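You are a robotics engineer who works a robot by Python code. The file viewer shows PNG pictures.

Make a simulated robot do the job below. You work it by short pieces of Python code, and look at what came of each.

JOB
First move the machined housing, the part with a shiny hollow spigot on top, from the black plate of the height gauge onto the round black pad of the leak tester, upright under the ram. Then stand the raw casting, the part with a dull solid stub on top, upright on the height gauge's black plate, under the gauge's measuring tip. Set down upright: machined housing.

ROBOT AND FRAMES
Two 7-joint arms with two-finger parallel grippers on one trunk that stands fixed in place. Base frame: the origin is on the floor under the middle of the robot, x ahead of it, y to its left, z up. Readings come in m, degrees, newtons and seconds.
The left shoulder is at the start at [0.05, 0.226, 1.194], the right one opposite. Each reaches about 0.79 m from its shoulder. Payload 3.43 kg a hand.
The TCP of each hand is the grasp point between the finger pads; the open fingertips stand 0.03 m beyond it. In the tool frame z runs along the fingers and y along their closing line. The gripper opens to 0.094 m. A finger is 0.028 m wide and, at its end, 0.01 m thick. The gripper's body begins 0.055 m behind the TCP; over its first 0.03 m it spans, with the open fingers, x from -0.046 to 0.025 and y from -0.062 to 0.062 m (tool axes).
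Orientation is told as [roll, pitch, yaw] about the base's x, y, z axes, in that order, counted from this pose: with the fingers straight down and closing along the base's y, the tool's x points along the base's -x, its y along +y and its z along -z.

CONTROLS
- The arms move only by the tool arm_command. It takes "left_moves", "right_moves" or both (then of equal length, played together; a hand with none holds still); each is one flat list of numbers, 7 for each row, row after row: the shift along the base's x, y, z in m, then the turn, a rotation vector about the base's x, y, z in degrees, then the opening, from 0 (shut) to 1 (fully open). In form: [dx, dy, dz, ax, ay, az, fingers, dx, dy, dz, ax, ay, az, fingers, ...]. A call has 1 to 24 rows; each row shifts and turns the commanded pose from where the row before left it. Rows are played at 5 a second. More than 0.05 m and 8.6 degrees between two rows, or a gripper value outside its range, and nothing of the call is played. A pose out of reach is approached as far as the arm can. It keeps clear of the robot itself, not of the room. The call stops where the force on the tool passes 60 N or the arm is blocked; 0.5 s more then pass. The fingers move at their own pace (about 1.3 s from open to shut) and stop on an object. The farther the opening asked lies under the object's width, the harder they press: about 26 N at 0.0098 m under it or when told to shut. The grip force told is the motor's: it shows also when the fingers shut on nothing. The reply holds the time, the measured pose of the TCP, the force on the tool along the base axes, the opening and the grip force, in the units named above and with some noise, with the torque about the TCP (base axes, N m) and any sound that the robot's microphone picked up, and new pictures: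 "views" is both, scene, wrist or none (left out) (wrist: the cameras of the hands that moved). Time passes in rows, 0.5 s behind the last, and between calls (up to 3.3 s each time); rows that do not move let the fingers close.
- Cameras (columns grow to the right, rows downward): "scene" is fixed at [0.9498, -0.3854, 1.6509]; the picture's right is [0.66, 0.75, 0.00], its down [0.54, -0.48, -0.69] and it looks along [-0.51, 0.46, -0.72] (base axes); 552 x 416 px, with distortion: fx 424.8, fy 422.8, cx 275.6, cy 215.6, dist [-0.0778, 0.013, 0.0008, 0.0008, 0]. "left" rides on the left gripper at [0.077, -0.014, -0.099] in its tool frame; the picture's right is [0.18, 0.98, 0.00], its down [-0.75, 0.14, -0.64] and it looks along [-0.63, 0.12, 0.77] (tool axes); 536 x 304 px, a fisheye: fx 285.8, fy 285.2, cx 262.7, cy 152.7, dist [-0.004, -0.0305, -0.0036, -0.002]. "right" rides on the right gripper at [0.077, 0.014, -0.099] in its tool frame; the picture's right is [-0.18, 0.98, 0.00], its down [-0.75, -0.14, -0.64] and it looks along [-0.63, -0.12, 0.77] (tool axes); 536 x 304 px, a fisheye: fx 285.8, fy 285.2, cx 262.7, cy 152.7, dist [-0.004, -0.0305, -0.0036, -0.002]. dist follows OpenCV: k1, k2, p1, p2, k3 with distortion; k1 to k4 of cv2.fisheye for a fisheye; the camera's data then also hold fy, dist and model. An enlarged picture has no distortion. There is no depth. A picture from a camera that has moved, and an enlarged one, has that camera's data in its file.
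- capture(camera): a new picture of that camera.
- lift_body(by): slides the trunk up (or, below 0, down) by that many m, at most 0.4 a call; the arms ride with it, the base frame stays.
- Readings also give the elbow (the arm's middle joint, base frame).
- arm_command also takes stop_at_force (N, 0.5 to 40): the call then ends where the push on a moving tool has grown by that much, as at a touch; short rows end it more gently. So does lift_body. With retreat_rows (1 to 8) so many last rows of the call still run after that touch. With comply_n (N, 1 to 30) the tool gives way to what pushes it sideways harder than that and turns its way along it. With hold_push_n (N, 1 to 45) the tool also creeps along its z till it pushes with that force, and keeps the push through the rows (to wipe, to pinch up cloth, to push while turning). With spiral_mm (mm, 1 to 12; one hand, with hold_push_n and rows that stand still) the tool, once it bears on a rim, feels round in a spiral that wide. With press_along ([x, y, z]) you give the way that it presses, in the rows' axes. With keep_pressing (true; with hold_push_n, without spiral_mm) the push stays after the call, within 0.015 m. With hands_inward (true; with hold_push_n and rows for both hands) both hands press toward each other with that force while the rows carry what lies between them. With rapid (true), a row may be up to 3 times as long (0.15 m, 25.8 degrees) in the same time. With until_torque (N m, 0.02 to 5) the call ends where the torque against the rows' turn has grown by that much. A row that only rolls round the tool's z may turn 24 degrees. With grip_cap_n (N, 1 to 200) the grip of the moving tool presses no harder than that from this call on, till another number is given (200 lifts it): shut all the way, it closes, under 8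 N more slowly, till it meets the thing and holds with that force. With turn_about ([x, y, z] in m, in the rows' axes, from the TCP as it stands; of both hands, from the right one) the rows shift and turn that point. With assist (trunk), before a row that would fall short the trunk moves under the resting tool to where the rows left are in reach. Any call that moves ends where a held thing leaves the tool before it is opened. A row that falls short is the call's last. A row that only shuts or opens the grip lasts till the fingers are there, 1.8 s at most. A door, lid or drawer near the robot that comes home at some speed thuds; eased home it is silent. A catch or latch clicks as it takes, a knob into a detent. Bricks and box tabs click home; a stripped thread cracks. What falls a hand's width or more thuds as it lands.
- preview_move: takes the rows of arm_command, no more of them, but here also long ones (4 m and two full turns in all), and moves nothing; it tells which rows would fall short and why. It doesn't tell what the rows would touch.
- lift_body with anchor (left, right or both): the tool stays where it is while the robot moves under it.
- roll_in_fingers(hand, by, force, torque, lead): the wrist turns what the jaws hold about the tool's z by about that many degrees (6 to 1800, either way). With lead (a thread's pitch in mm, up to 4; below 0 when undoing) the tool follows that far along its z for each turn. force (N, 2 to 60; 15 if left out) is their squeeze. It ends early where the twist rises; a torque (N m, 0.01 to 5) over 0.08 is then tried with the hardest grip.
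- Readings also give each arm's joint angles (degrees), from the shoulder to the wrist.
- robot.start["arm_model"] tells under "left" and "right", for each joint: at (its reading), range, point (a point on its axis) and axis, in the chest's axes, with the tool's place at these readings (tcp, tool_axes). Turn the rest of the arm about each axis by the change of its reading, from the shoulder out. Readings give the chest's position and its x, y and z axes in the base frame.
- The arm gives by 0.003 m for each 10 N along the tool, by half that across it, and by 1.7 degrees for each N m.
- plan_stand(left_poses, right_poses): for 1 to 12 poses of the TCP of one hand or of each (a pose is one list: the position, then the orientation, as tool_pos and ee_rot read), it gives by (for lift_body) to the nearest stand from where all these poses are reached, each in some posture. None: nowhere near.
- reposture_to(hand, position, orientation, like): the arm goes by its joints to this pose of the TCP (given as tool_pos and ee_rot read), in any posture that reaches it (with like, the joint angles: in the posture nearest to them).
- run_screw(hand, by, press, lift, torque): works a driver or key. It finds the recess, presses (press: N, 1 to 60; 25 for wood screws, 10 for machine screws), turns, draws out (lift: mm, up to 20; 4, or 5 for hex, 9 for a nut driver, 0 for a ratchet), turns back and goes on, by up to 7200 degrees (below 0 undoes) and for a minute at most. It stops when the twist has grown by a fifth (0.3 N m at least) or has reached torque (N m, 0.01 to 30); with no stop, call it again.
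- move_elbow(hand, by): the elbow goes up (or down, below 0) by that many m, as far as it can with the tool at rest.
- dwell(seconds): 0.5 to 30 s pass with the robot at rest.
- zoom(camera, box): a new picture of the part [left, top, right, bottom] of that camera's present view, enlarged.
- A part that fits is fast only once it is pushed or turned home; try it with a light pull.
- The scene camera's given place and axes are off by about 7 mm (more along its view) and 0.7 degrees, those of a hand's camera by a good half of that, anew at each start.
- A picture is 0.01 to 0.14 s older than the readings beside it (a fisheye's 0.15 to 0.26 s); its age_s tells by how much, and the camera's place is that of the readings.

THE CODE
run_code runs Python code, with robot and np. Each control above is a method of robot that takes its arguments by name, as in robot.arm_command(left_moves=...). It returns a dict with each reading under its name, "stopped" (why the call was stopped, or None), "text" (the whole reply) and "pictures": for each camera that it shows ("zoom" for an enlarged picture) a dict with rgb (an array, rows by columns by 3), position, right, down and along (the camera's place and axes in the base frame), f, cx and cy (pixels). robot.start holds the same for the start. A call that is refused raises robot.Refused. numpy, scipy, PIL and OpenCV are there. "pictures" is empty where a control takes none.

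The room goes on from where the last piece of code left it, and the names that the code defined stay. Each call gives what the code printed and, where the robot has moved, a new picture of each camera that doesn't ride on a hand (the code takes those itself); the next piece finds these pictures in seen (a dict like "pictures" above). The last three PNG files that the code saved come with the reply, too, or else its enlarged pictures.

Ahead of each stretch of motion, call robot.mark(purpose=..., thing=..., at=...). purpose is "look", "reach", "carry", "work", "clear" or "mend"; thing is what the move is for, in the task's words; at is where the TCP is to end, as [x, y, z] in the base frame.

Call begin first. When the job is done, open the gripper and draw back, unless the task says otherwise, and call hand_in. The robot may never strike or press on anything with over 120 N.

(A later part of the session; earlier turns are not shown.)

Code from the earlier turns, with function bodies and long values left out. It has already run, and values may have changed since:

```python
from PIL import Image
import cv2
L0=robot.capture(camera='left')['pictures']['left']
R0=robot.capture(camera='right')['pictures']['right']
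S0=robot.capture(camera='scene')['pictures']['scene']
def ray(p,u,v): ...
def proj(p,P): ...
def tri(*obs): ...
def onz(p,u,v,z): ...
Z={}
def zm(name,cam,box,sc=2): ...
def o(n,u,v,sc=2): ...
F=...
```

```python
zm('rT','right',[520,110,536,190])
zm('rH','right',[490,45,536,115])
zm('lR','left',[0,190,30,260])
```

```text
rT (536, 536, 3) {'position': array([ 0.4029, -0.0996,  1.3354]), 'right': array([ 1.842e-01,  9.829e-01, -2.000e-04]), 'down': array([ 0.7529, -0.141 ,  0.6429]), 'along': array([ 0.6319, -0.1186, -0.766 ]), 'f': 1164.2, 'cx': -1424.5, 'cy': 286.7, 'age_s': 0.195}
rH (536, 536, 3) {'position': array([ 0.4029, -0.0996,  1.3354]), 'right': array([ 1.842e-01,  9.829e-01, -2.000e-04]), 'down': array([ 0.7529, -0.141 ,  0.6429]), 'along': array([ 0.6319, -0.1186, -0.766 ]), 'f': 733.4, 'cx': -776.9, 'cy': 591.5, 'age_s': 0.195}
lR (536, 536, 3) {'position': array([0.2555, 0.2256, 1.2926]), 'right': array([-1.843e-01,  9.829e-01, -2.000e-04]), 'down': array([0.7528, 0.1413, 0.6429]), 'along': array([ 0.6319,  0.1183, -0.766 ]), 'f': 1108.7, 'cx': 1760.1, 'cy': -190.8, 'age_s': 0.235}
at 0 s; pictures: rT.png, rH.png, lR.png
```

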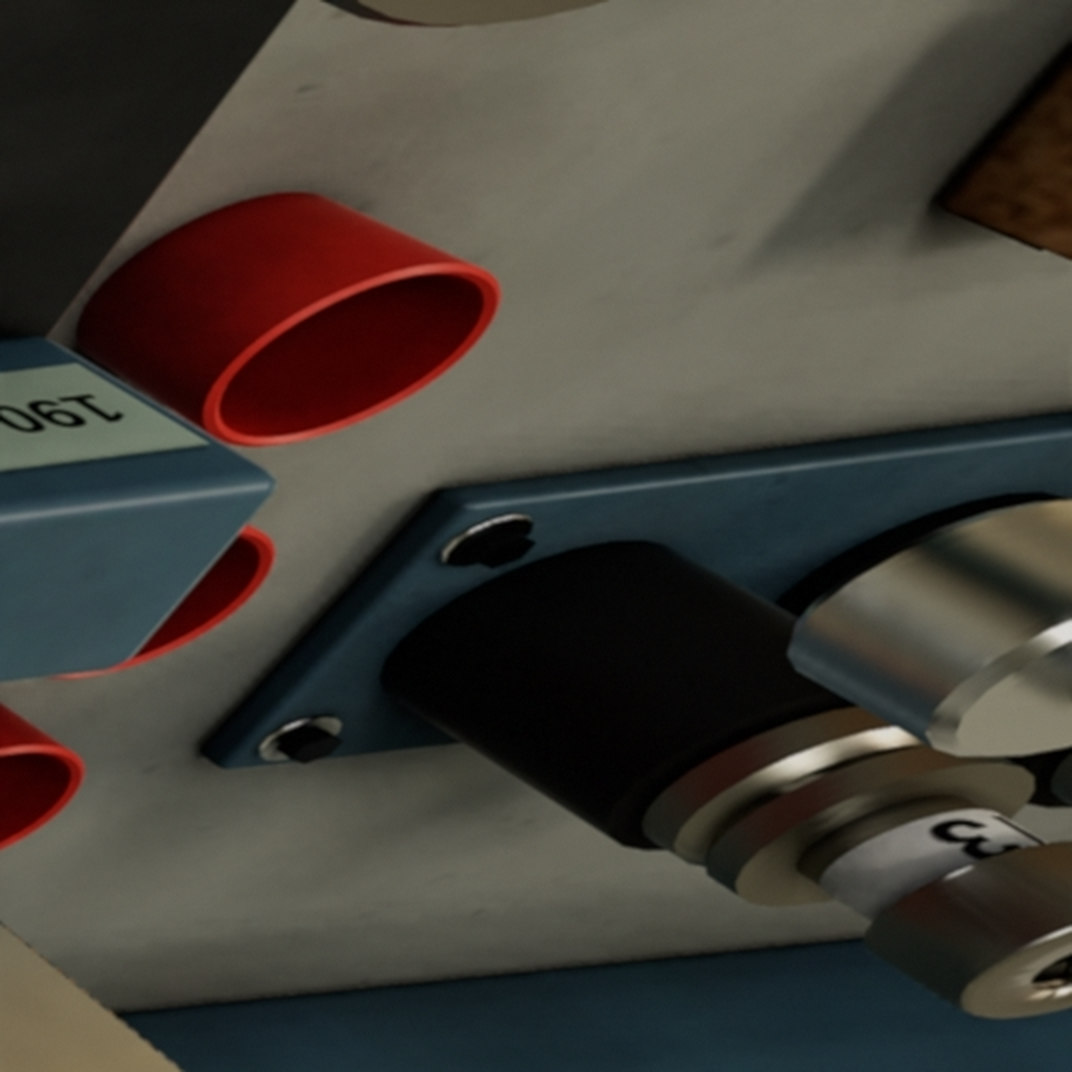

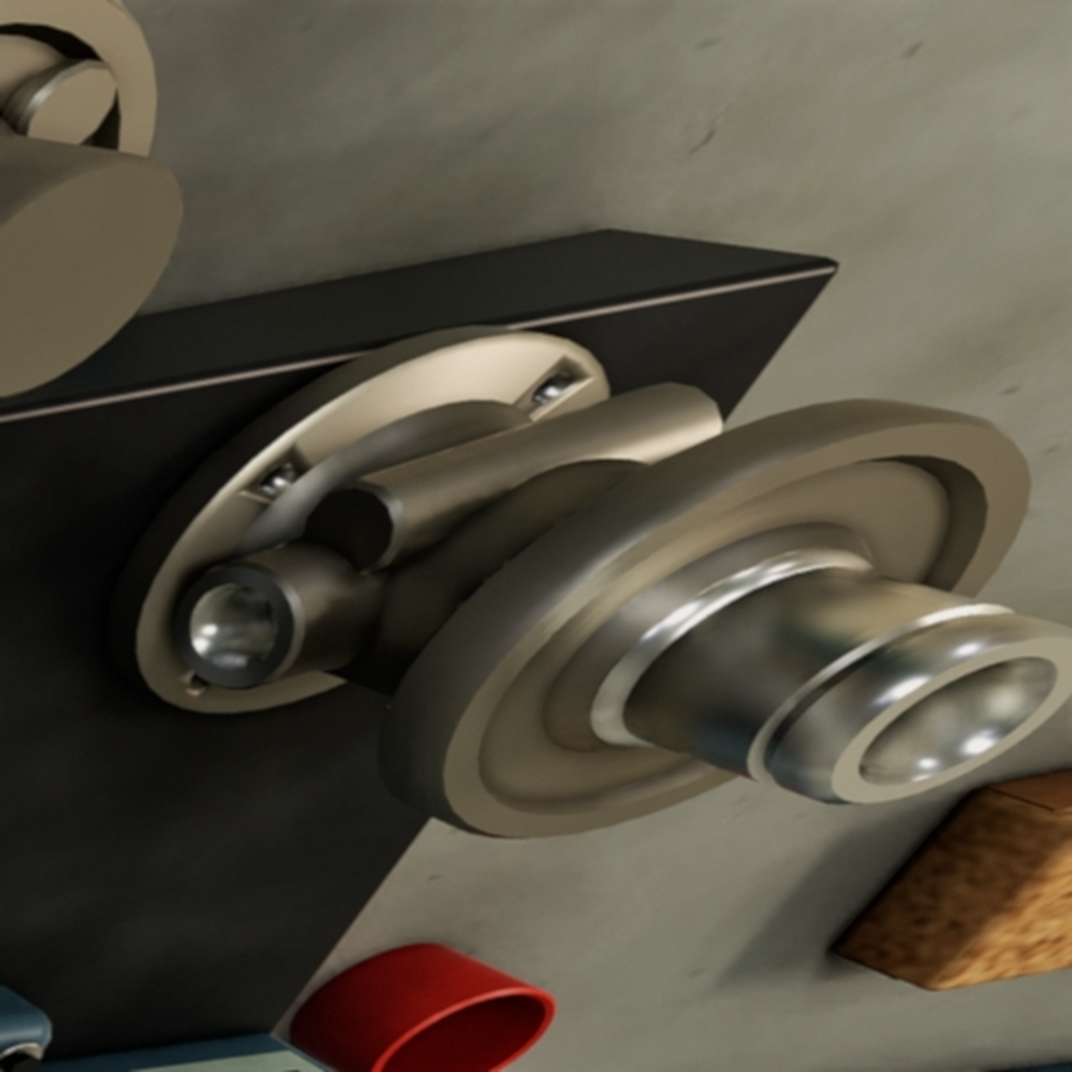

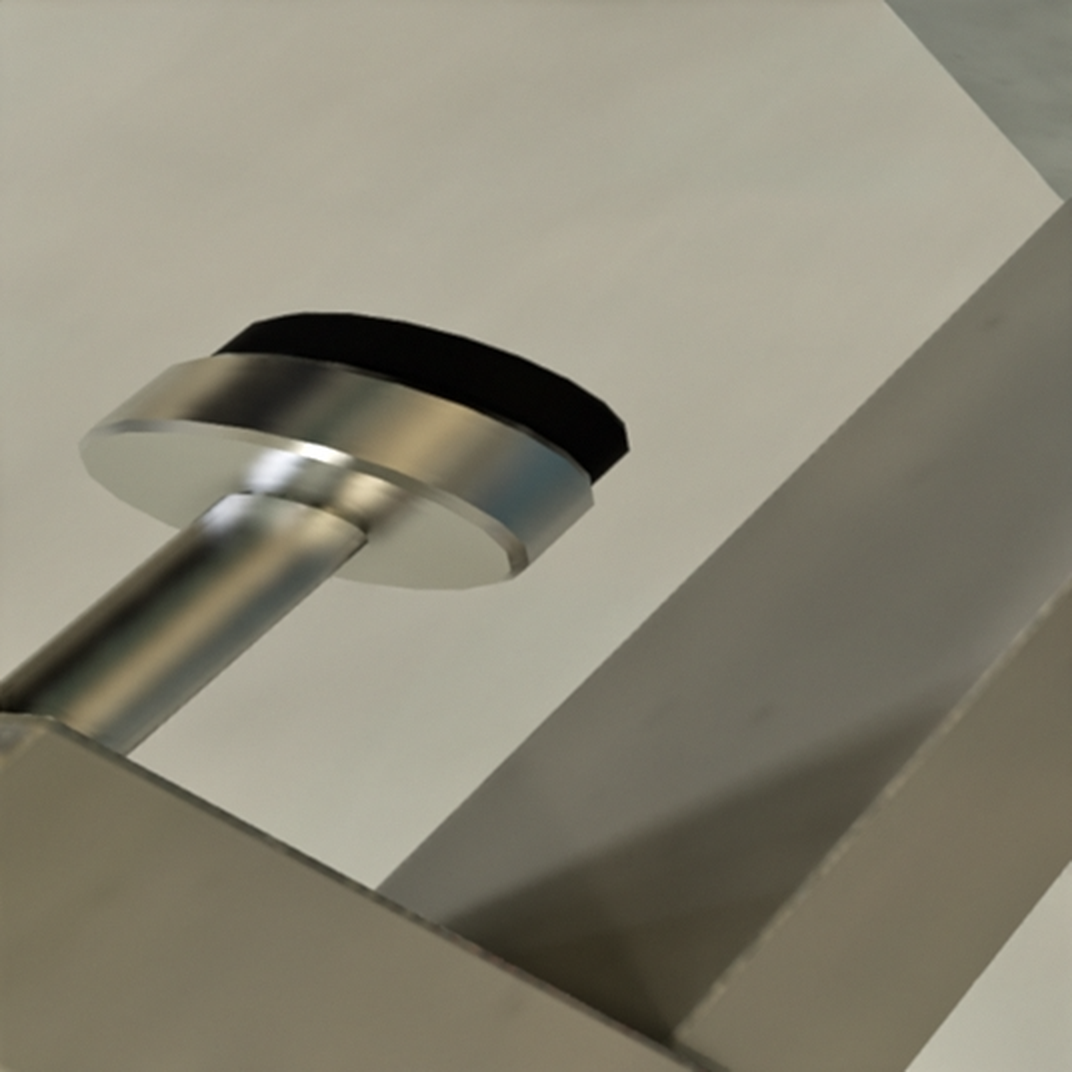

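```python
from scipy.optimize import least_squares
from scipy.spatial.transform import Rotation as Rot
F.update({
'houseTop':[('sH',588,315),('rH',958,721)],
'boltA':[('sP',265,470),('rP',126,339),('lP',371,70)],
'cornerA':[('sP',207,481),('rP',82,306),('lP',352,52)],
'pad':[('sP',652,470),('rP',403,471),('lP',502,139)],
'plateFL':[('lC',978,660),('rH',836,265)],
'houseHole':[('sH',360,662),('lC',655,691),('rH',279,481)],
'houseHole2':[('lC',804,689),('rH',551,389)],
'port':[('sH',436,682),('rH',235,625)],
'tipTop':[('sH',704,218),('rG',899,241)],
'armEndL':[('sH',731,54),('rG',1003,281)],
'armEndR':[('sH',709,68),('rG',983,283)],
'ramTop':[('rP',364,868),('lR',300,507)],
'colTop':[('sG',808,81),('rG',958,520)],
'gBolt1':[('sG',447,633),('rG',594,201)],
'gBolt2':[('sG',518,570),('rG',649,197)],
'gBolt3':[('sG',583,720),('rG',573,245)],
'castBoss':[('lC',352,466),('rC',531,733)],
'button':[('rP',792,325),('lP',638,133)],
})
del F['tableCorner']
def camof(n): return {'s':0,'S':0,'l':1,'L':1,'r':2,'R':2}[n[0]]
def adj(p,x):
    # x: translation (camera frame), rotation (camera frame)
    Rm=np.stack([p['right'],p['down'],p['along']],1)
    q=dict(p);q['position']=np.array(p['position'])+Rm@x[:3]
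    R2=Rm@Rot.from_rotvec(x[3:6]).as_matrix()
    q['right'],q['down'],q['along']=R2.T
    return q
def bundle(F):
    names=list(F);P0=np.array([tri(*[o(*a) for a in F[k]])[0] for k in names])
    sig=np.array([.005,.005,.009]+[np.radians(.5)]*3+([.003]*3+[np.radians(.3)]*3)*2)
    def res(x):
        r=list(x[:18]/sig)
        for i,k in enumerate(names):
            P=x[18+3*i:21+3*i]
            for a in F[k]:
                p,u,v=o(*a);c=camof(a[0]);oo,d=ray(adj(p,x[6*c:6*c+6]),u,v)
                r+=list(np.cross(P-oo,d)/0.0008)
        return np.array(r)
    so=least_squares(res,np.r_[np.zeros(18),P0.ravel()],loss='soft_l1')
    X=so.x[:18].reshape(3,6)
    print(np.c_[X[:,:3]*1000,np.degrees(X[:,3:])].round(2))
    return X
CX=bundle(F)
def oa(n,u,v,sc=2): return (adj(Z[n],CX[camof(n)]),(u+.5)/sc-.5,(v+.5)/sc-.5)
for k,v in F.items(): print(k,*tri(*[oa(*a) for a in v]),' raw',tri(*[o(*a) for a in v])[0])
```

```text
[[-0.37 -1.1   3.94  0.35  0.01  0.51]
 [ 0.58  0.1   2.19 -0.08 -0.02  0.05]
 [-1.24  0.56 -1.37  0.01  0.22 -0.17]]
castTop [0.501  0.1849 1.0207] [0.0007, 0.0006, 0.0009]  raw [0.5032 0.1837 1.0177]
houseTop [0.5953 0.3423 1.0706] [0.0004, 0.0004]  raw [0.5974 0.3402 1.0693]
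boltA [ 0.568  -0.2613  0.9316] [0.0004, 0.0004, 0.0008]  raw [ 0.5713 -0.2653  0.9265]
boltB [0.5667 0.0284 0.9323] [0.0003, 0.0004, 0.0004]  raw [0.5699 0.0293 0.9252]
cornerA [ 0.5555 -0.275   0.9249] [0.0001, 0.0003, 0.0002]  raw [ 0.5587 -0.2792  0.9196]
plateFR [0.554  0.1457 0.9466] [0.0009, 0.0009]  raw [0.5567 0.1463 0.9413]
plateFL [0.5534 0.4247 0.9469] [0.0002, 0.0002]  raw [0.5571 0.4277 0.9422]
pad [ 0.6417 -0.177   0.9294] [0.0006, 0.0011, 0.001]  raw [ 0.6455 -0.1799  0.925 ]
clampBolt [0.5899 0.1306 0.9226] [0.0011, 0.001, 0.0002]  raw [0.5929 0.1297 0.9187]
castHole [0.4769 0.1591 0.9104] [0.0001, 0.0009, 0.001]  raw [0.4793 0.1583 0.9058]
houseHole [0.5756 0.3123 0.961 ] [0.0002, 0.0002, 0.0003]  raw [0.5782 0.3124 0.9577]
houseHole2 [0.5651 0.3627 0.9607] [0.0001, 0.0001]  raw [0.5683 0.3642 0.9571]
port [0.6025 0.3027 0.9785] [0.0, 0.0]  raw [0.6052 0.3019 0.976 ]
tipTop [0.6415 0.2868 1.1514] [0.0, 0.0]  raw [0.6433 0.2851 1.15  ]
armEndL [0.6362 0.2876 1.1902] [0.0003, 0.0003]  raw [0.6377 0.2856 1.1889]
armEndR [0.6364 0.2792 1.1903] [0.0, 0.0]  raw [0.6379 0.2773 1.1889]
ramTop [ 0.643  -0.1768  1.1277] [0.0001, 0.0001]  raw [ 0.6399 -0.1758  1.1296]
colTop [0.7669 0.2839 1.2676] [0.0001, 0.0001]  raw [0.7683 0.2826 1.2666]
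gBolt1 [0.733  0.2584 0.9777] [0.0008, 0.0008]  raw [0.7362 0.2586 0.9748]
gBolt2 [0.7342 0.3117 0.9815] [0.0004, 0.0004]  raw [0.7373 0.3115 0.9792]
gBolt3 [0.7998 0.2582 0.9789] [0.0002, 0.0002]  raw [0.8034 0.2585 0.9762]
castBoss [0.4805 0.2041 0.9859] [0.0005, 0.0005]  raw [0.4818 0.2034 0.9846]
button [ 0.6021 -0.0266  0.9356] [0.0015, 0.0015]  raw [ 0.6014 -0.0275  0.9367]
at 0 s; pictures: none, as the robot has not moved
```

```python
def fitcirc(obs,x0,fix=None):
    def res(x):
        r=[]
        for n,pts in obs:
            for u,v in pts:
                oo,d=ray(*oa(n,u,v));P=oo+d*(x[2]-oo[2])/d[2]
                r.append(np.hypot(*(P[:2]-x[:2]))-x[3])
        if fix is not None: r+=list((x[:2]-np.array(fix))*3)
        return np.array(r)*1000
    so=least_squares(res,x0);return so.x.round(4),np.abs(so.fun).max().round(2)
H=(0.5953,0.3423);C=(0.501,0.1849)
print('H rim',fitcirc([('sH',[(378,430),(400,365),(450,338),(725,470),(700,515),(640,543),(570,548),(480,528),(410,485),(690,395)]),('rH',[(443,770),(490,833),(600,828),(1028,490),(990,428),(900,422),(750,470),(600,560),(490,670)])],[*H,1.03,.044]))
print('H top',fitcirc([('sH',[(520,310),(545,281),(590,274),(640,295),(656,325),(635,352),(595,357),(545,342)]),('rH',[(832,780),(860,802),(950,786),(1040,730),(1020,642),(920,677),(860,725)])],[*H,1.07,.017]))
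print('H spigot foot',fitcirc([('sH',[(484,420),(510,452),(560,468),(610,460),(632,440)]),('rH',[(625,720),(650,665),(720,610),(800,575),(850,570)])],[*H,1.035,.018],H))
print('H base top',fitcirc([('sH',[(320,640),(345,700),(420,750),(520,772),(610,755),(655,705)]),('lC',[(606,730),(650,668),(730,645),(810,665),(850,720)]),('rH',[(137,650),(170,705),(260,709),(480,337),(570,343),(330,410),(200,530)])],[*H,.955,.044]))
print('C rim',fitcirc([('sC',[(322,300),(350,230),(400,195),(710,315),(680,385),(610,425),(520,436),(420,415),(350,365)]),('lC',[(280,377),(200,395),(150,460),(370,412),(420,480),(420,545),(380,597)])],[*C,.98,.044]))
print('C top',fitcirc([('sC',[(441,168),(470,125),(530,112),(595,132),(621,172),(595,212),(535,226),(470,208)]),('lC',[(181,590),(200,555),(255,540),(310,565),(327,600),(305,637),(255,648),(200,627)])],[*C,1.02,.02]))
print('C foot',fitcirc([('sC',[(412,300),(440,350),(520,372),(590,355),(622,315)]),('lC',[(205,470),(240,447),(280,443),(315,452)])],[*C,.98,.023],C))
print('C base top',fitcirc([('sC',[(303,540),(330,605),(400,650),(480,670),(530,668)]),('lC',[(188,335),(230,270),(310,247),(390,272),(440,330),(450,380)])],[*C,.905,.044]))
print('pad',fitcirc([('sP',[(476,480),(500,390),(570,328),(660,307),(730,320),(500,555),(560,610),(650,633),(740,610)]),('rP',[(272,470),(310,545),(410,583),(500,545),(535,470),(495,395),(400,360),(310,392)]),('lP',[(445,120),(480,157),(535,174),(559,155)])],[.642,-.177,.93,.05]))
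print('ram',fitcirc([('rP',[(276,860),(300,825),(365,810),(430,832),(453,870),(440,898),(295,895)]),('lR',[(80,445),(170,418),(300,438),(440,485),(527,560),(450,589),(360,582),(130,502)])],[.642,-.177,1.128,.027]))
print('ram bottom',fitcirc([('rP',[(300,788),(330,769),(365,763),(405,772),(440,800)]),('lR',[(255,323),(330,312),(420,325),(510,355),(590,393),(628,435)])],[.642,-.177,1.11,.025],(.643,-.177)))
print('beam corner',tri(oa('S0',414,504),oa('lP',104,401)), tri(oa('S0',665,608),oa('lP',380,478)), tri(oa('S0',416,533),oa('lP',174,349)))
print('box',onz(*oa('rP',645,512),.925),tri(oa('rP',688,724),oa('S0',622,565)))
print('col',onz(*oa('rP',385,657),.925),onz(*oa('rP',516,640),.925))
print('table',tri(oa('lC',952,574),oa('rH',610,230)),tri(oa('sC',533,762),oa('rC',305,858)))
print('edge',onz(*oa('lC',160,188),.896),onz(*oa('lC',1060,340),.896))
zm('sR','scene',[150,40,260,200])
zm('sL','scene',[260,0,345,100])
```

```text
H rim (array([0.5948, 0.3414, 1.033 , 0.0427]), np.float64(0.99))
H top (array([0.5958, 0.3417, 1.071 , 0.0165]), np.float64(1.54))
H spigot foot (array([0.5955, 0.3422, 1.0378, 0.018 ]), np.float64(1.18))
H base top (array([0.5954, 0.343 , 0.9588, 0.0442]), np.float64(2.84))
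C rim (array([0.502 , 0.1855, 0.9808, 0.0421]), np.float64(3.56))
C top (array([0.5022, 0.1845, 1.0211, 0.019 ]), np.float64(0.72))
C foot (array([0.5015, 0.1848, 0.9822, 0.023 ]), np.float64(1.54))
C base top (array([0.5014, 0.1849, 0.9062, 0.0428]), np.float64(0.94))
pad (array([ 0.6421, -0.1756,  0.9311,  0.0511]), np.float64(2.46))
ram (array([ 0.6444, -0.1769,  1.1271,  0.0242]), np.float64(1.87))
ram bottom (array([ 0.6432, -0.1769,  1.1087,  0.0211]), np.float64(0.91))
beam corner (array([ 0.6175, -0.2057,  1.1969]), [0.0084, 0.0084]) (array([ 0.7814, -0.1433,  1.1958]), [0.0004, 0.0004]) (array([ 0.6181, -0.2076,  1.1664]), [0.0096, 0.0096])
box [ 0.6802 -0.0841  0.925 ] (array([ 0.6772, -0.0761,  1.0592]), [0.0083, 0.0083])
col [ 0.7364 -0.2061  0.925 ] [ 0.7373 -0.1468  0.925 ]
table (array([0.5524, 0.425 , 0.9006]), [0.0001, 0.0001]) (array([0.5538, 0.1457, 0.9009]), [0.0005, 0.0005])
edge [0.453  0.1315 0.896 ] [0.4523 0.4262 0.896 ]
sR (417, 552, 3) {'position': array([ 0.9498, -0.3854,  1.6509]), 'right': array([0.6642, 0.7476, 0.    ]), 'down': array([ 0.542 , -0.4815, -0.6888]), 'along': array([-0.5149,  0.4575, -0.725 ]), 'f': 1076.5, 'cx': 458.4, 'cy': 456.9, 'age_s': 0.043}
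sL (417, 552, 3) {'position': array([ 0.9498, -0.3854,  1.6509]), 'right': array([0.6642, 0.7476, 0.    ]), 'down': array([ 0.542 , -0.4815, -0.6888]), 'along': array([-0.5149,  0.4575, -0.725 ]), 'f': 1689.4, 'cx': 166.9, 'cy': 882.0, 'age_s': 0.043}
at 0 s; pictures: sR.png, sL.png
```

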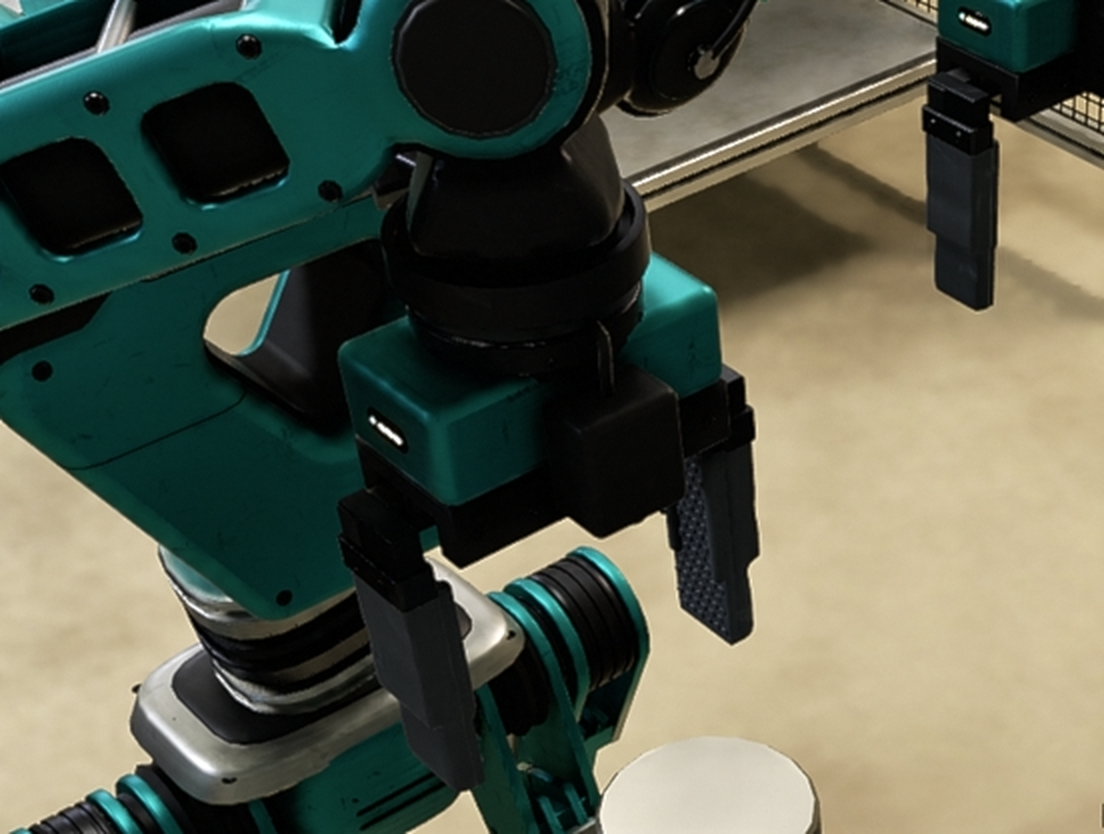

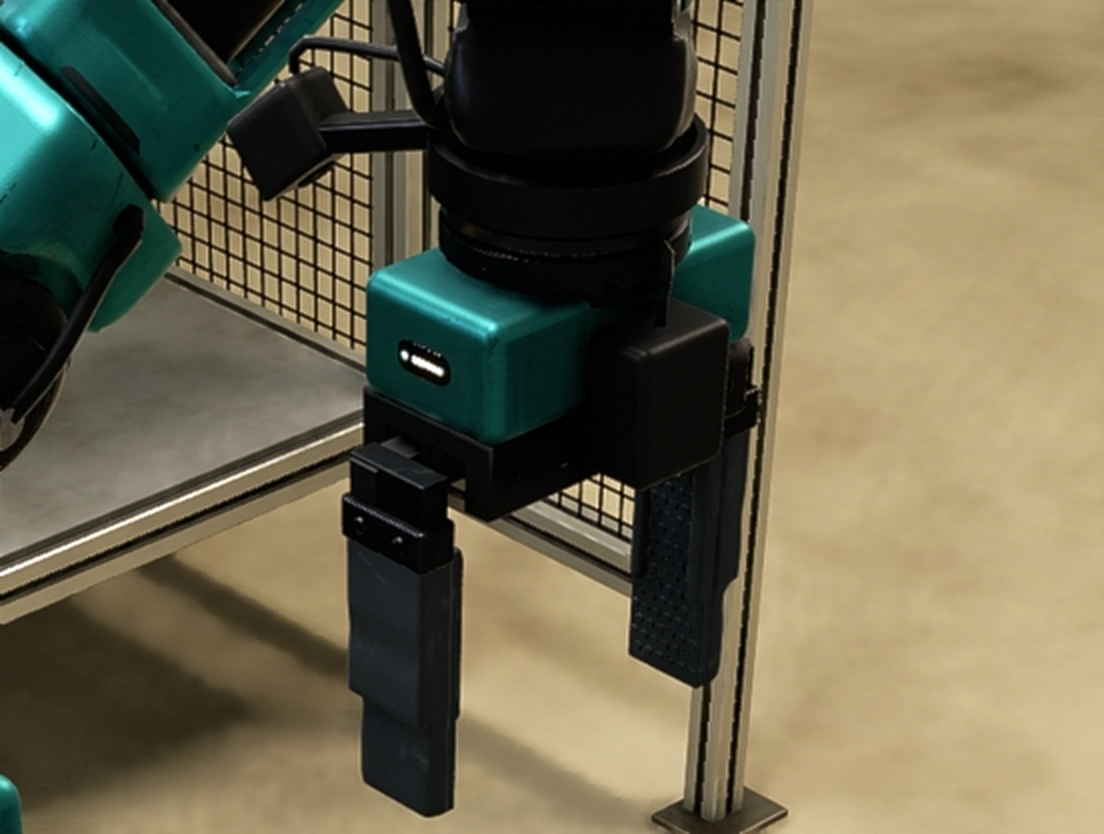

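```python
R0m=np.diag([-1.,1,-1])
def Rrpy(r,p,y): return Rot.from_euler('xyz',[r,p,y],degrees=True)
def toolR(R): return R.as_matrix()@R0m
def draw(name,curves,out,sc=2,useadj=True):
    p=Z[name];h,w=p['rgb'].shape[:2]
    im=np.array(Image.fromarray(p['rgb']).resize((w*sc,h*sc),Image.LANCZOS))
    q=adj(p,CX[camof(name)]) if useadj else p
    for c in curves:
        uv=(proj(q,np.array(c))+.5)*sc-.5
        cv2.polylines(im,[np.round(uv*16).astype(np.int32)],False,(255,40,40),1,cv2.LINE_AA,4)
    Image.fromarray(im).save(out)
def circ(x,y,z,r): 
    t=np.linspace(0,2*np.pi,60);return np.c_[x+r*np.cos(t),y+r*np.sin(t),z+0*t]
def tips(T,w=.047):
    T=np.array(T);out=[]
    for s in(-1,1):
        out.append([T+[a,s*b,-.03] for a,b in[(-.014,w),(.014,w),(.014,w+.01),(-.014,w+.01),(-.014,w)]])
    return out
st=robot.start
draw('sR',tips(st['right_tool_pos']),'a.png');draw('sL',tips(st['left_tool_pos']),'b.png')
print('boss',onz(*oa('sH',664,418),1.037))
def G2T(G,R,d=.010): return np.array(G)-toolR(R)[:,2]*d
def longrows(p,R,wps):
    rows=[];p=np.array(p)
    for P,Q,g in wps:
        rows+=list(np.array(P)-p)+list((Q*R.inv()).as_rotvec(degrees=True))+[g];p=np.array(P);R=Q
    return [float(a) for a in rows]
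for y1,y2 in((0,-30),(-20,-20),(10,-35)):
    Ra=Rrpy(0,-70,y1);Rb=Rrpy(0,-70,y2);Rm=Rrpy(0,-70,(y1+y2)/2)
    Tg=G2T([.5953,.342,1.061],Ra)
    wps=[(Tg-toolR(Ra)[:,2]*.08,Ra,.8),(Tg,Ra,.8),(Tg+[0,0,.05],Ra,.3),(G2T([.585,.05,1.11],Rm),Rm,.3),(G2T([.60,-.13,1.075],Rb),Rb,.3),(G2T([.642,-.177,1.046],Rb),Rb,.3)]
    r=robot.preview_move(left_moves=longrows(st['left_tool_pos'],Rrpy(0,0,0),wps));print(y1,y2,r)
```

```text
boss [0.6123 0.3631 1.037 ]
0 -30 {'stopped': None, 'text': 'left hand would fall short: row 2, 4, 5, 6 (row 2: joint 1, 5 at its end (1 is at the shoulder); short by 0.061 m and 1.0 degrees; another posture of the arm reaches the last pose; with assist the robot looks for a place from which the rows are in reach)', 'left hand would fall short': 'row 2, 4, 5, 6 (row 2: joint 1, 5 at its end (1 is at the shoulder); short by 0.061 m and 1.0 degrees; another posture of the arm reaches the last pose; with assist the robot looks for a place from which the rows are in reach)', 'pictures': {}}
-20 -20 {'stopped': None, 'text': 'left hand would fall short: row 4, 5, 6 (row 4: joint 1, 2 at its end (1 is at the shoulder); short by 0.015 m and 0.0 degrees; another posture of the arm reaches the last pose; with assist the robot looks for a place from which the rows are in reach)', 'left hand would fall short': 'row 4, 5, 6 (row 4: joint 1, 2 at its end (1 is at the shoulder); short by 0.015 m and 0.0 degrees; another posture of the arm reaches the last pose; with assist the robot looks for a place from which the rows are in reach)', 'pictures': {}}
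10 -35 {'stopped': None, 'text': 'left hand would fall short: row 1, 2, 4, 5, 6 (row 1: joint 5 at its end (1 is at the shoulder); short by 0.005 m and 1.0 degrees; another posture of the arm reaches the last pose; with assist the robot looks for a place from which the rows are in reach)', 'left hand would fall short': 'row 1, 2, 4, 5, 6 (row 1: joint 5 at its end (1 is at the shoulder); short by 0.005 m and 1.0 degrees; another posture of the arm reaches the last pose; with assist the robot looks for a place from which the rows are in reach)', 'pictures': {}}
at 0 s; pictures: scene, a.png, b.png
```

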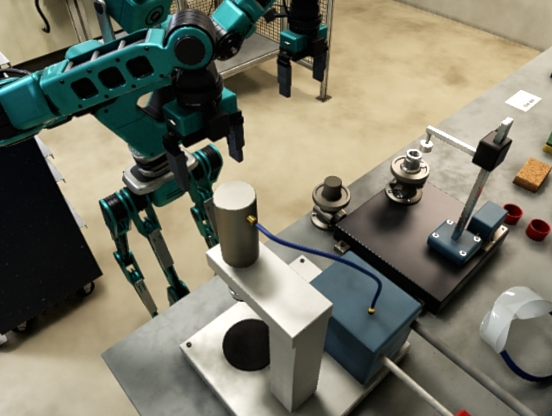

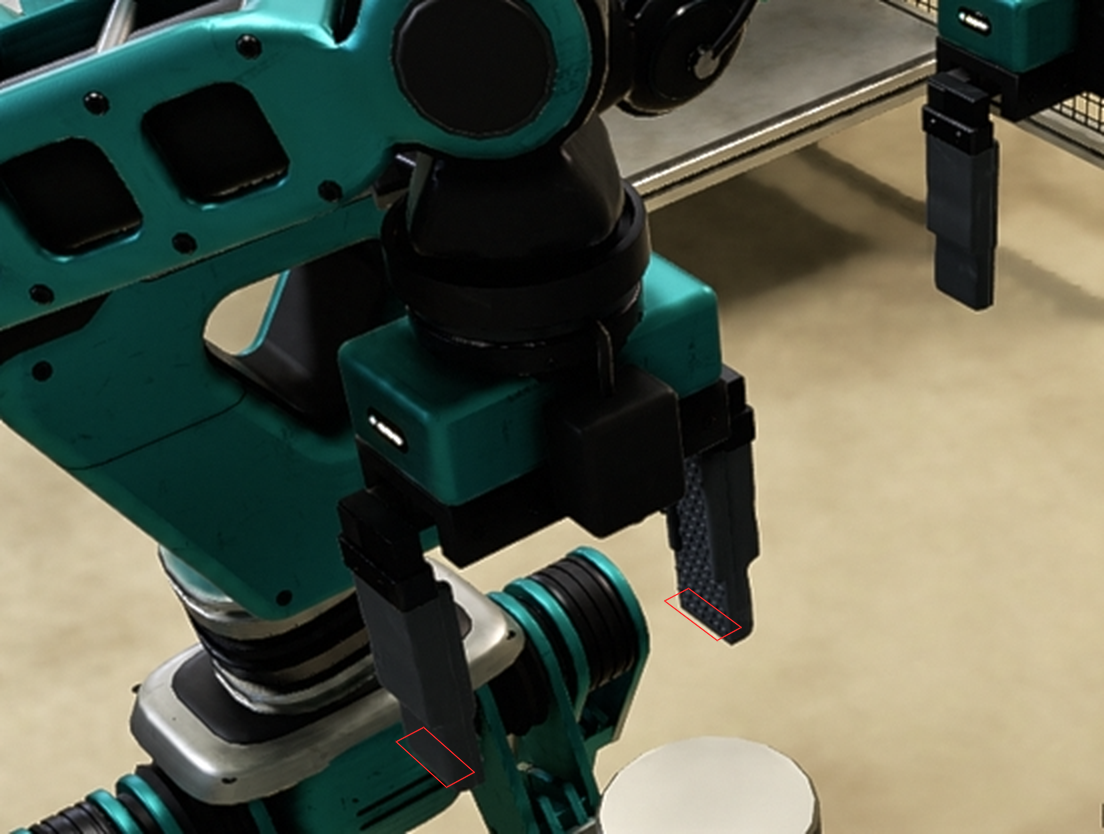

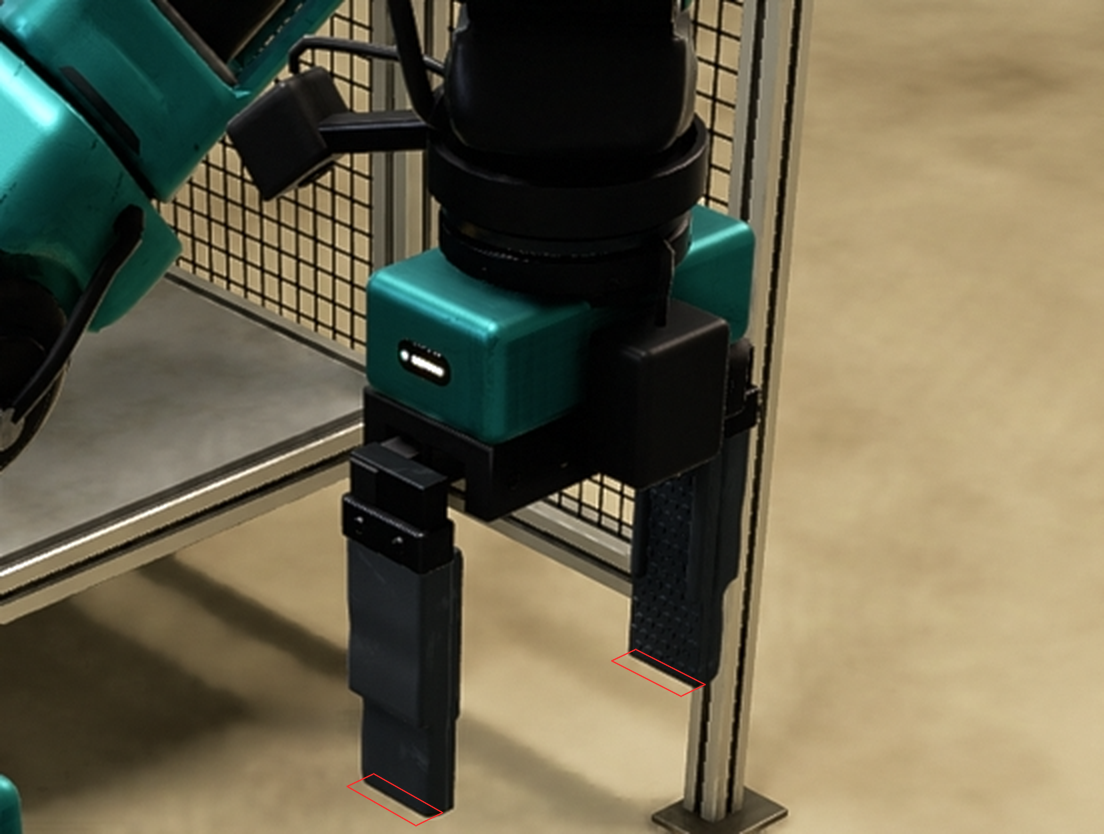

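```python
TL=np.array(st['left_tool_pos']);TR=np.array(st['right_tool_pos'])
GCP=[(('sR',680,606),TR+[-.014,.047,-.03]),(('sR',731,644),TR+[.014,.047,-.03]),(('sR',460,792),TR+[.014,-.057,-.03]),
(('sL',629,652),TL+[-.014,.047,-.03]),(('sL',698,687),TL+[.014,.047,-.03]),(('sL',362,780),TL+[-.014,-.057,-.03]),(('sL',432,817),TL+[.014,-.057,-.03])]
TRc=np.array(R0['position'])+[.077,-.014,-.099];TLc=np.array(L0['position'])+[.077,.014,-.099]
print(TRc,TR,TLc,TL)
GH=[(('rP',902,326),TRc+[-.014,.047,-.03]),(('rP',893,528),TRc+[.014,.047,-.03]),(('rP',119,457),TRc+[-.014,-.047,-.03]),(('rP',190,627),TRc+[.014,-.047,-.03]),
(('lC',157,181),TLc+[-.014,-.047,-.03]),(('lC',1066,336),TLc+[-.014,.047,-.03]),(('lC',973,533),TLc+[.014,.047,-.03])]
for a,P in GCP+GH: print(a,((proj(Z[a[0]],P)+.5)*2-.5).round(0),((proj(adj(Z[a[0]],CX[camof(a[0])]),P)+.5)*2-.5).round(0))
r=robot.capture(camera='left');print(r['text'])
```

```text
[ 0.4799 -0.1136  1.2364] [ 0.4801 -0.1138  1.2375] [0.3325 0.2396 1.1936] [0.3331 0.2396 1.1915]
('sR', 680, 606) [[668. 583.]] [[664. 600.]]
('sR', 731, 644) [[719. 623.]] [[717. 640.]]
('sR', 460, 792) [[449. 767.]] [[446. 787.]]
('sL', 629, 652) [[620. 641.]] [[611. 660.]]
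('sL', 698, 687) [[689. 677.]] [[681. 696.]]
('sL', 362, 780) [[355. 764.]] [[347. 786.]]
('sL', 432, 817) [[423. 804.]] [[415. 825.]]
('rP', 902, 326) [[876. 295.]] [[879. 296.]]
('rP', 893, 528) [[871. 503.]] [[873. 501.]]
('rP', 119, 457) [[ 85. 432.]] [[ 94. 428.]]
('rP', 190, 627) [[166. 611.]] [[173. 606.]]
('lC', 157, 181) [[140. 176.]] [[126. 167.]]
('lC', 1066, 336) [[1026.  329.]] [[1028.  322.]]
('lC', 973, 533) [[935. 530.]] [[936. 526.]]
taken
at 0 s; pictures: none, as the robot has not moved
```

```python
def bundle2(F,G):
    names=list(F);P0=np.array([tri(*[o(*a) for a in F[k]])[0] for k in names])
    sig=np.array([.005,.005,.009]+[np.radians(.5)]*3+([.003]*3+[np.radians(.3)]*3)*2)
    def res(x):
        r=list(x[:18]/sig)
        cache={}
        def rr(a):
            p,u,v=o(*a);c=camof(a[0])
            if a[0] not in cache: cache[a[0]]=adj(p,x[6*c:6*c+6])
            return ray(cache[a[0]],u,v)
        for i,k in enumerate(names):
            P=x[18+3*i:21+3*i]
            for a in F[k]:
                oo,d=rr(a);r+=list(np.cross(P-oo,d)/0.0008)
        for a,P in G:
            oo,d=rr(a);r+=list(np.cross(P-oo,d)/0.001)
        return np.array(r)
    so=least_squares(res,np.r_[np.zeros(18),P0.ravel()],loss='soft_l1',f_scale=2)
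    X=so.x[:18].reshape(3,6)
    print(np.c_[X[:,:3]*1000,np.degrees(X[:,3:])].round(2),so.cost)
    return X
CX=bundle2(F,GCP+GH)
for k,v in F.items(): print(k,*tri(*[oa(*a) for a in v]))
for a,P in GCP+GH: print(a,((proj(adj(Z[a[0]],CX[camof(a[0])]),P)+.5)*2-.5).round(0))
AM=st['arm_model'];chest=np.array([0,0,1.193])
def fk(side,q,chest=chest):
    m=AM[side];R=np.eye(3);t=np.zeros(3);pts=[]
    for i in range(7):
        a=np.array(m['axis'][i]);a/=np.linalg.norm(a);p=np.array(m['point'][i])
        pts.append(R@p+t+chest)
        Ri=Rot.from_rotvec(a*np.radians(q[i]-m['at'][i])).as_matrix()
        t=t+R@(p-Ri@p);R=R@Ri
    return R@np.array(m['tcp'])+t+chest,R@np.array(m['tool_axes']).T,np.array(pts)
def ik(side,P,R,q0,chest=chest,w=1e-4):
    lo,hi=np.array(AM[side]['range']).T;Rt=toolR(R)
    def res(q):
        p,M,_=fk(side,q,chest);return np.r_[(p-P)*10,Rot.from_matrix(M@Rt.T).as_rotvec()*2,(q-q0)*w]
    so=least_squares(res,np.clip(q0,lo+.1,hi-.1),bounds=(lo,hi));return so.x,np.linalg.norm(so.fun[:6])
rng=np.random.default_rng(0);lo,hi=np.array(AM['left']['range']).T
for nm,G,y in(('house',[.595,.342,1.061],-10),('pad',[.642,-.177,1.046],-30),('cast',[.501,.185,1.01],-15)):
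    R=Rrpy(0,-70,y);P=G2T(G,R);S=[]
    for i in range(25):
        q,e=ik('left',P,R,rng.uniform(lo,hi))
        if e<.005:S.append(np.r_[q.round(0),fk('left',q)[2][3].round(2)])
    print(nm);np.set_printoptions(suppress=True,linewidth=150);print(np.array(sorted(S,key=lambda a:a[2])))
```

```text
[[-6.76 -5.55 10.84  0.13  0.1   0.66]
 [-2.48 -1.02  3.08  0.11 -0.29  0.12]
 [-3.42 -2.6  -2.29 -0.03  0.03 -0.13]] 22.54418928615563
castTop [0.4977 0.1801 1.0213] [0.0006, 0.0007, 0.001]
houseTop [0.5915 0.3359 1.0706] [0.0005, 0.0005]
boltA [ 0.5629 -0.2628  0.934 ] [0.0005, 0.0003, 0.0008]
boltB [0.5624 0.0245 0.9339] [0.0003, 0.0004, 0.0004]
cornerA [ 0.5505 -0.2764  0.9274] [0.0001, 0.0003, 0.0002]
plateFR [0.5501 0.1409 0.9478] [0.0009, 0.0009]
plateFL [0.55   0.417  0.9482] [0.0002, 0.0002]
pad [ 0.6362 -0.1794  0.9315] [0.0005, 0.001, 0.0009]
clampBolt [0.5858 0.1258 0.924 ] [0.0012, 0.001, 0.0002]
castHole [0.4739 0.1544 0.9118] [0.0002, 0.0007, 0.0009]
houseHole [0.572  0.3061 0.9619] [0.0003, 0.0001, 0.0003]
houseHole2 [0.5616 0.3558 0.9618] [0.0001, 0.0001]
port [0.5986 0.2965 0.9792] [0.0001, 0.0001]
tipTop [0.6371 0.2808 1.151 ] [0.0, 0.0]
armEndL [0.6317 0.2816 1.1895] [0.0003, 0.0003]
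armEndR [0.6319 0.2733 1.1896] [0.0001, 0.0001]
ramTop [ 0.6383 -0.179   1.1277] [0.0003, 0.0003]
colTop [0.7611 0.2778 1.2664] [0.0001, 0.0001]
gBolt1 [0.7279 0.2523 0.9786] [0.0008, 0.0008]
gBolt2 [0.7292 0.3051 0.9823] [0.0004, 0.0004]
gBolt3 [0.7941 0.2519 0.9799] [0.0003, 0.0003]
castBoss [0.4776 0.1992 0.9869] [0.0007, 0.0007]
button [ 0.5976 -0.0301  0.9372] [0.0015, 0.0015]
('sR', 680, 606) [[677. 603.]]
('sR', 731, 644) [[731. 643.]]
('sR', 460, 792) [[459. 793.]]
('sL', 629, 652) [[628. 653.]]
('sL', 698, 687) [[698. 688.]]
('sL', 362, 780) [[363. 780.]]
('sL', 432, 817) [[433. 820.]]
('rP', 902, 326) [[900. 324.]]
('rP', 893, 528) [[892. 526.]]
('rP', 119, 457) [[119. 455.]]
('rP', 190, 627) [[194. 629.]]
('lC', 157, 181) [[161. 181.]]
('lC', 1066, 336) [[1066.  335.]]
('lC', 973, 533) [[970. 539.]]
house
[[ 123.     66.   -144.    105.     -4.    -21.    109.      0.17    0.5     1.25]
 [ 117.     68.   -135.    105.      4.    -21.     99.      0.17    0.5     1.24]
 [  90.     73.   -102.    105.   -159.     23.   -108.      0.16    0.51    1.19]
 [  90.     73.   -102.    105.     21.    -23.     71.      0.16    0.51    1.19]
 [  87.     74.    -98.    105.     23.    -23.     69.      0.15    0.51    1.18]
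 [  54.     71.    -58.    105.   -146.     28.   -132.      0.15    0.51    1.13]
 [  53.     71.    -58.    105.     34.    -28.     48.      0.15    0.51    1.13]
 [  37.     66.    -37.    105.   -141.     33.   -145.      0.14    0.5     1.1 ]
 [  23.     44.     -6.    105.   -138.     49.   -172.      0.15    0.44    1.  ]
 [  23.     28.      7.    105.   -141.     61.    172.      0.17    0.37    0.95]
 [  25.     17.     15.    105.     35.    -67.    -18.      0.19    0.32    0.94]
 [  26.     15.     16.    105.     34.    -68.    -19.      0.19    0.31    0.94]
 [ -48.    123.     20.    105.    -20.    -23.    135.      0.19    0.48    1.29]
 [  37.     -8.     37.    105.     21.    -81.    -44.      0.25    0.2     0.96]
 [  37.     -8.     37.    105.   -159.     81.    136.      0.25    0.2     0.96]
 [  43.    -14.     44.    105.   -164.     83.    128.      0.26    0.17    0.98]
 [ 105.    -23.    121.    105.    155.     78.     66.      0.33    0.12    1.26]
 [ 125.     -4.    147.    105.    -37.    -64.   -139.      0.31    0.21    1.35]
 [ 125.     -4.    147.    105.    -37.    -64.   -139.      0.31    0.21    1.35]
 [ 125.     -4.    147.    105.    143.     64.     41.      0.31    0.21    1.35]]
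pad
[[ 106.    -16.   -136.     61.   -155.     28.    -59.      0.33    0.13    1.26]
 [ 106.    -16.   -136.     61.     25.    -28.    121.      0.33    0.13    1.26]
 [  98.    -10.   -120.     61.     24.    -32.    102.      0.34    0.16    1.22]
 [  96.     -9.   -117.     61.   -156.     33.    -82.      0.35    0.16    1.21]
 [  88.     -6.   -104.     61.     21.    -36.     85.      0.35    0.17    1.18]
 [  87.     -6.   -102.     61.     21.    -37.     83.      0.35    0.17    1.17]
 [  78.     -5.    -88.     61.     17.    -40.     69.      0.34    0.18    1.13]
 [  73.     -6.    -79.     61.     14.    -41.     60.      0.34    0.18    1.11]
 [  48.    -23.    -31.     61.     -5.    -44.     15.      0.27    0.1     1.02]
 [  48.    -23.    -31.     61.     -5.    -44.     15.      0.27    0.1     1.02]
 [  48.    -23.    -31.     61.     -5.    -44.     15.      0.27    0.1     1.02]]
cast
[[ 115.     49.   -147.    129.    -13.    -55.    124.      0.24    0.45    1.27]
 [  63.     64.    -85.    129.     -2.    -51.     84.      0.18    0.49    1.13]
 [  50.     63.    -71.    129.     -0.    -51.     76.      0.17    0.49    1.1 ]
 [  21.     51.    -36.    129.      7.    -52.     50.      0.14    0.46    1.01]
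 [  13.     42.    -24.    129.     11.    -54.     36.      0.12    0.42    0.97]
 [   7.     29.    -14.    129.     14.    -57.     20.      0.1     0.37    0.93]
 [   7.     28.    -14.    129.     15.    -57.     18.      0.1     0.36    0.93]
 [   7.     26.    -13.    129.     15.    -58.     16.      0.1     0.36    0.92]
 [   6.     22.    -10.    129.     16.    -59.     12.      0.1     0.34    0.91]
 [   5.     20.     -9.    129.   -164.     59.   -171.      0.1     0.33    0.91]
 [   5.     20.     -9.    129.   -164.     59.   -171.      0.1     0.33    0.91]
 [   4.     12.     -5.    129.     17.    -61.      0.      0.09    0.29    0.9 ]
 [   4.      9.     -3.    129.     17.    -62.     -4.      0.09    0.27    0.9 ]
 [   5.    -11.      7.    129.     17.    -68.    -25.      0.1     0.17    0.9 ]
 [   5.    -10.      7.    129.   -163.     68.    156.      0.1     0.18    0.9 ]
 [   8.    -23.     15.    129.     16.    -72.    -38.      0.11    0.11    0.92]
 [ -55.    147.     17.    129.    164.     60.    -35.      0.27    0.39    1.33]]
at 0 s; pictures: none, as the robot has not moved
```

```python
q0=np.array(AM['left']['at'])
Hc=np.array([.5915,.336]);Cc=np.array([.498,.180]);Pc=np.array([.637,-.179]);Tc=np.array([.637,.280])
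def jpath(q1,n=30):
    out=[fk('left',q0+(q1-q0)*t) for t in np.linspace(0,1,n)]
    P=np.array([a[0] for a in out]);L=np.linalg.norm(np.diff(P,axis=0),axis=1).sum()
    A=sum(np.degrees(Rot.from_matrix(out[i+1][1]@out[i][1].T).magnitude()) for i in range(n-1))
    d=P[-1]-P[0];d/=np.linalg.norm(d);dev=np.linalg.norm(np.cross(P-P[0],d),axis=1).max()
    return P,L,A,dev
res=[]
for up in(0,1):
  for yaw in(-30,-15,0,15):
    for back in(.07,.12):
      R=Rrpy(0,-70,yaw)*(Rrpy(0,0,180) if up else Rot.identity())
      P=G2T([*Hc,1.061],R)-toolR(R)[:,2]*back
      for j1 in(10,30,50,70,90):
        q,e=ik('left',P,R,np.array([j1,70,-j1-5,115,30,-35,50-180*up]))
        if e>.005: continue
        PP,L,A,dev=jpath(q)
        res.append((up,yaw,back,round(L,3),round(A),round(dev,3),PP[:,2].min().round(3),q.round(0),fk('left',q)[2][3].round(2)))
for r in sorted(res,key=lambda r:r[3]+r[4]/600)[:30]:print(r)
print()
for r in sorted([r for r in res if r[0]==1],key=lambda r:r[3]+r[4]/600)[:5]:print(r)
```

```text
(1, -30, 0.12, np.float64(0.262), 156, np.float64(0.043), np.float64(1.105), array([ 12., 104., -28., 108.,   2.,  18., -89.]), array([0.05, 0.52, 1.26]))
(1, -30, 0.12, np.float64(0.274), 157, np.float64(0.05), np.float64(1.105), array([  8., 107., -26., 108.,  12.,  18., -98.]), array([0.06, 0.52, 1.27]))
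(1, -30, 0.12, np.float64(0.282), 157, np.float64(0.053), np.float64(1.105), array([   5.,  108.,  -25.,  108.,   18.,   18., -103.]), array([0.06, 0.52, 1.28]))
(1, -30, 0.12, np.float64(0.289), 157, np.float64(0.056), np.float64(1.105), array([   4.,  109.,  -24.,  108.,   23.,   19., -107.]), array([0.06, 0.51, 1.29]))
(1, -30, 0.12, np.float64(0.295), 158, np.float64(0.058), np.float64(1.105), array([   3.,  110.,  -24.,  108.,   27.,   19., -110.]), array([0.06, 0.51, 1.29]))
(1, -15, 0.12, np.float64(0.314), 173, np.float64(0.078), np.float64(1.105), array([  29.,  102.,  -40.,  124.,   28.,  -13., -112.]), array([0.04, 0.53, 1.25]))
(1, -15, 0.12, np.float64(0.327), 175, np.float64(0.085), np.float64(1.105), array([  36.,  101.,  -46.,  124.,   35.,  -14., -120.]), array([0.04, 0.53, 1.24]))
(1, -30, 0.07, np.float64(0.353), 160, np.float64(0.084), np.float64(1.088), array([ -24.,  109.,    2.,  103.,   32.,   15., -114.]), array([0.11, 0.51, 1.28]))
(1, 0, 0.12, np.float64(0.309), 191, np.float64(0.103), np.float64(1.105), array([  90.,   90.,  -95.,  135.,   20.,  -47., -104.]), array([0.07, 0.53, 1.19]))
(1, 0, 0.12, np.float64(0.321), 190, np.float64(0.102), np.float64(1.105), array([  70.,   90.,  -75.,  135.,   20.,  -47., -104.]), array([0.07, 0.53, 1.19]))
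(1, -15, 0.12, np.float64(0.342), 178, np.float64(0.096), np.float64(1.105), array([  49.,   99.,  -57.,  124.,   42.,  -16., -129.]), array([0.03, 0.53, 1.22]))
(1, 0, 0.12, np.float64(0.337), 189, np.float64(0.103), np.float64(1.105), array([  50.,   90.,  -55.,  135.,   20.,  -47., -104.]), array([0.07, 0.53, 1.19]))
(1, -15, 0.12, np.float64(0.355), 182, np.float64(0.108), np.float64(1.105), array([  68.,   98.,  -74.,  124.,   48.,  -18., -136.]), array([0.03, 0.53, 1.21]))
(1, 0, 0.07, np.float64(0.34), 191, np.float64(0.107), np.float64(1.088), array([  85.,   82.,  -94.,  125.,   17.,  -45., -102.]), array([0.11, 0.52, 1.19]))
(1, -15, 0.07, np.float64(0.363), 184, np.float64(0.116), np.float64(1.088), array([  89.,   88.,  -97.,  117.,   41.,  -19., -131.]), array([0.08, 0.53, 1.19]))
(1, 0, 0.12, np.float64(0.355), 189, np.float64(0.107), np.float64(1.105), array([  30.,   90.,  -35.,  135.,   20.,  -47., -104.]), array([0.07, 0.53, 1.19]))
(1, -15, 0.12, np.float64(0.367), 185, np.float64(0.12), np.float64(1.105), array([  87.,   97.,  -92.,  124.,   52.,  -20., -142.]), array([0.03, 0.53, 1.19]))
(1, 0, 0.07, np.float64(0.359), 192, np.float64(0.112), np.float64(1.088), array([  66.,   81.,  -73.,  125.,   19.,  -45., -106.]), array([0.11, 0.52, 1.17]))
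(1, -15, 0.07, np.float64(0.375), 183, np.float64(0.116), np.float64(1.088), array([  69.,   87.,  -76.,  117.,   42.,  -20., -133.]), array([0.08, 0.53, 1.19]))
(1, 0, 0.12, np.float64(0.376), 189, np.float64(0.113), np.float64(1.105), array([  10.,   90.,  -16.,  135.,   20.,  -47., -104.]), array([0.07, 0.53, 1.19]))
(1, -15, 0.07, np.float64(0.393), 183, np.float64(0.118), np.float64(1.088), array([  49.,   87.,  -56.,  117.,   43.,  -21., -135.]), array([0.08, 0.53, 1.18]))
(1, 15, 0.12, np.float64(0.353), 207, np.float64(0.127), np.float64(1.105), array([ 87.,  74., -92., 137.,  15., -78., -91.]), array([0.15, 0.51, 1.19]))
(1, 0, 0.07, np.float64(0.385), 193, np.float64(0.119), np.float64(1.088), array([  47.,   80.,  -52.,  125.,   20.,  -47., -111.]), array([0.11, 0.52, 1.15]))
(1, 15, 0.07, np.float64(0.38), 206, np.float64(0.128), np.float64(1.088), array([ 84.,  70., -92., 127.,  13., -71., -92.]), array([0.17, 0.5 , 1.18]))
(1, -15, 0.07, np.float64(0.417), 184, np.float64(0.123), np.float64(1.088), array([  30.,   86.,  -36.,  117.,   46.,  -22., -138.]), array([0.08, 0.53, 1.17]))
(1, 15, 0.12, np.float64(0.379), 207, np.float64(0.133), np.float64(1.105), array([ 68.,  73., -71., 137.,  15., -80., -97.]), array([0.15, 0.51, 1.16]))
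(1, 0, 0.07, np.float64(0.422), 195, np.float64(0.131), np.float64(1.088), array([  28.,   75.,  -30.,  125.,   22.,  -49., -119.]), array([0.11, 0.52, 1.12]))
(1, 15, 0.07, np.float64(0.408), 206, np.float64(0.137), np.float64(1.088), array([ 66.,  69., -71., 127.,  12., -73., -98.]), array([0.17, 0.5 , 1.15]))
(1, 15, 0.12, np.float64(0.408), 208, np.float64(0.141), np.float64(1.105), array([  49.,   70.,  -51.,  137.,   13.,  -81., -103.]), array([0.15, 0.51, 1.12]))
(1, -15, 0.07, np.float64(0.451), 187, np.float64(0.134), np.float64(1.088), array([  15.,   83.,  -18.,  117.,   49.,  -24., -144.]), array([0.08, 0.53, 1.15]))

(1, -30, 0.12, np.float64(0.262), 156, np.float64(0.043), np.float64(1.105), array([ 12., 104., -28., 108.,   2.,  18., -89.]), array([0.05, 0.52, 1.26]))
(1, -30, 0.12, np.float64(0.274), 157, np.float64(0.05), np.float64(1.105), array([  8., 107., -26., 108.,  12.,  18., -98.]), array([0.06, 0.52, 1.27]))
(1, -30, 0.12, np.float64(0.282), 157, np.float64(0.053), np.float64(1.105), array([   5.,  108.,  -25.,  108.,   18.,   18., -103.]), array([0.06, 0.52, 1.28]))
(1, -30, 0.12, np.float64(0.289), 157, np.float64(0.056), np.float64(1.105), array([   4.,  109.,  -24.,  108.,   23.,   19., -107.]), array([0.06, 0.51, 1.29]))
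(1, -30, 0.12, np.float64(0.295), 158, np.float64(0.058), np.float64(1.105), array([   3.,  110.,  -24.,  108.,   27.,   19., -110.]), array([0.06, 0.51, 1.29]))
at 0 s; pictures: none, as the robot has not moved
```

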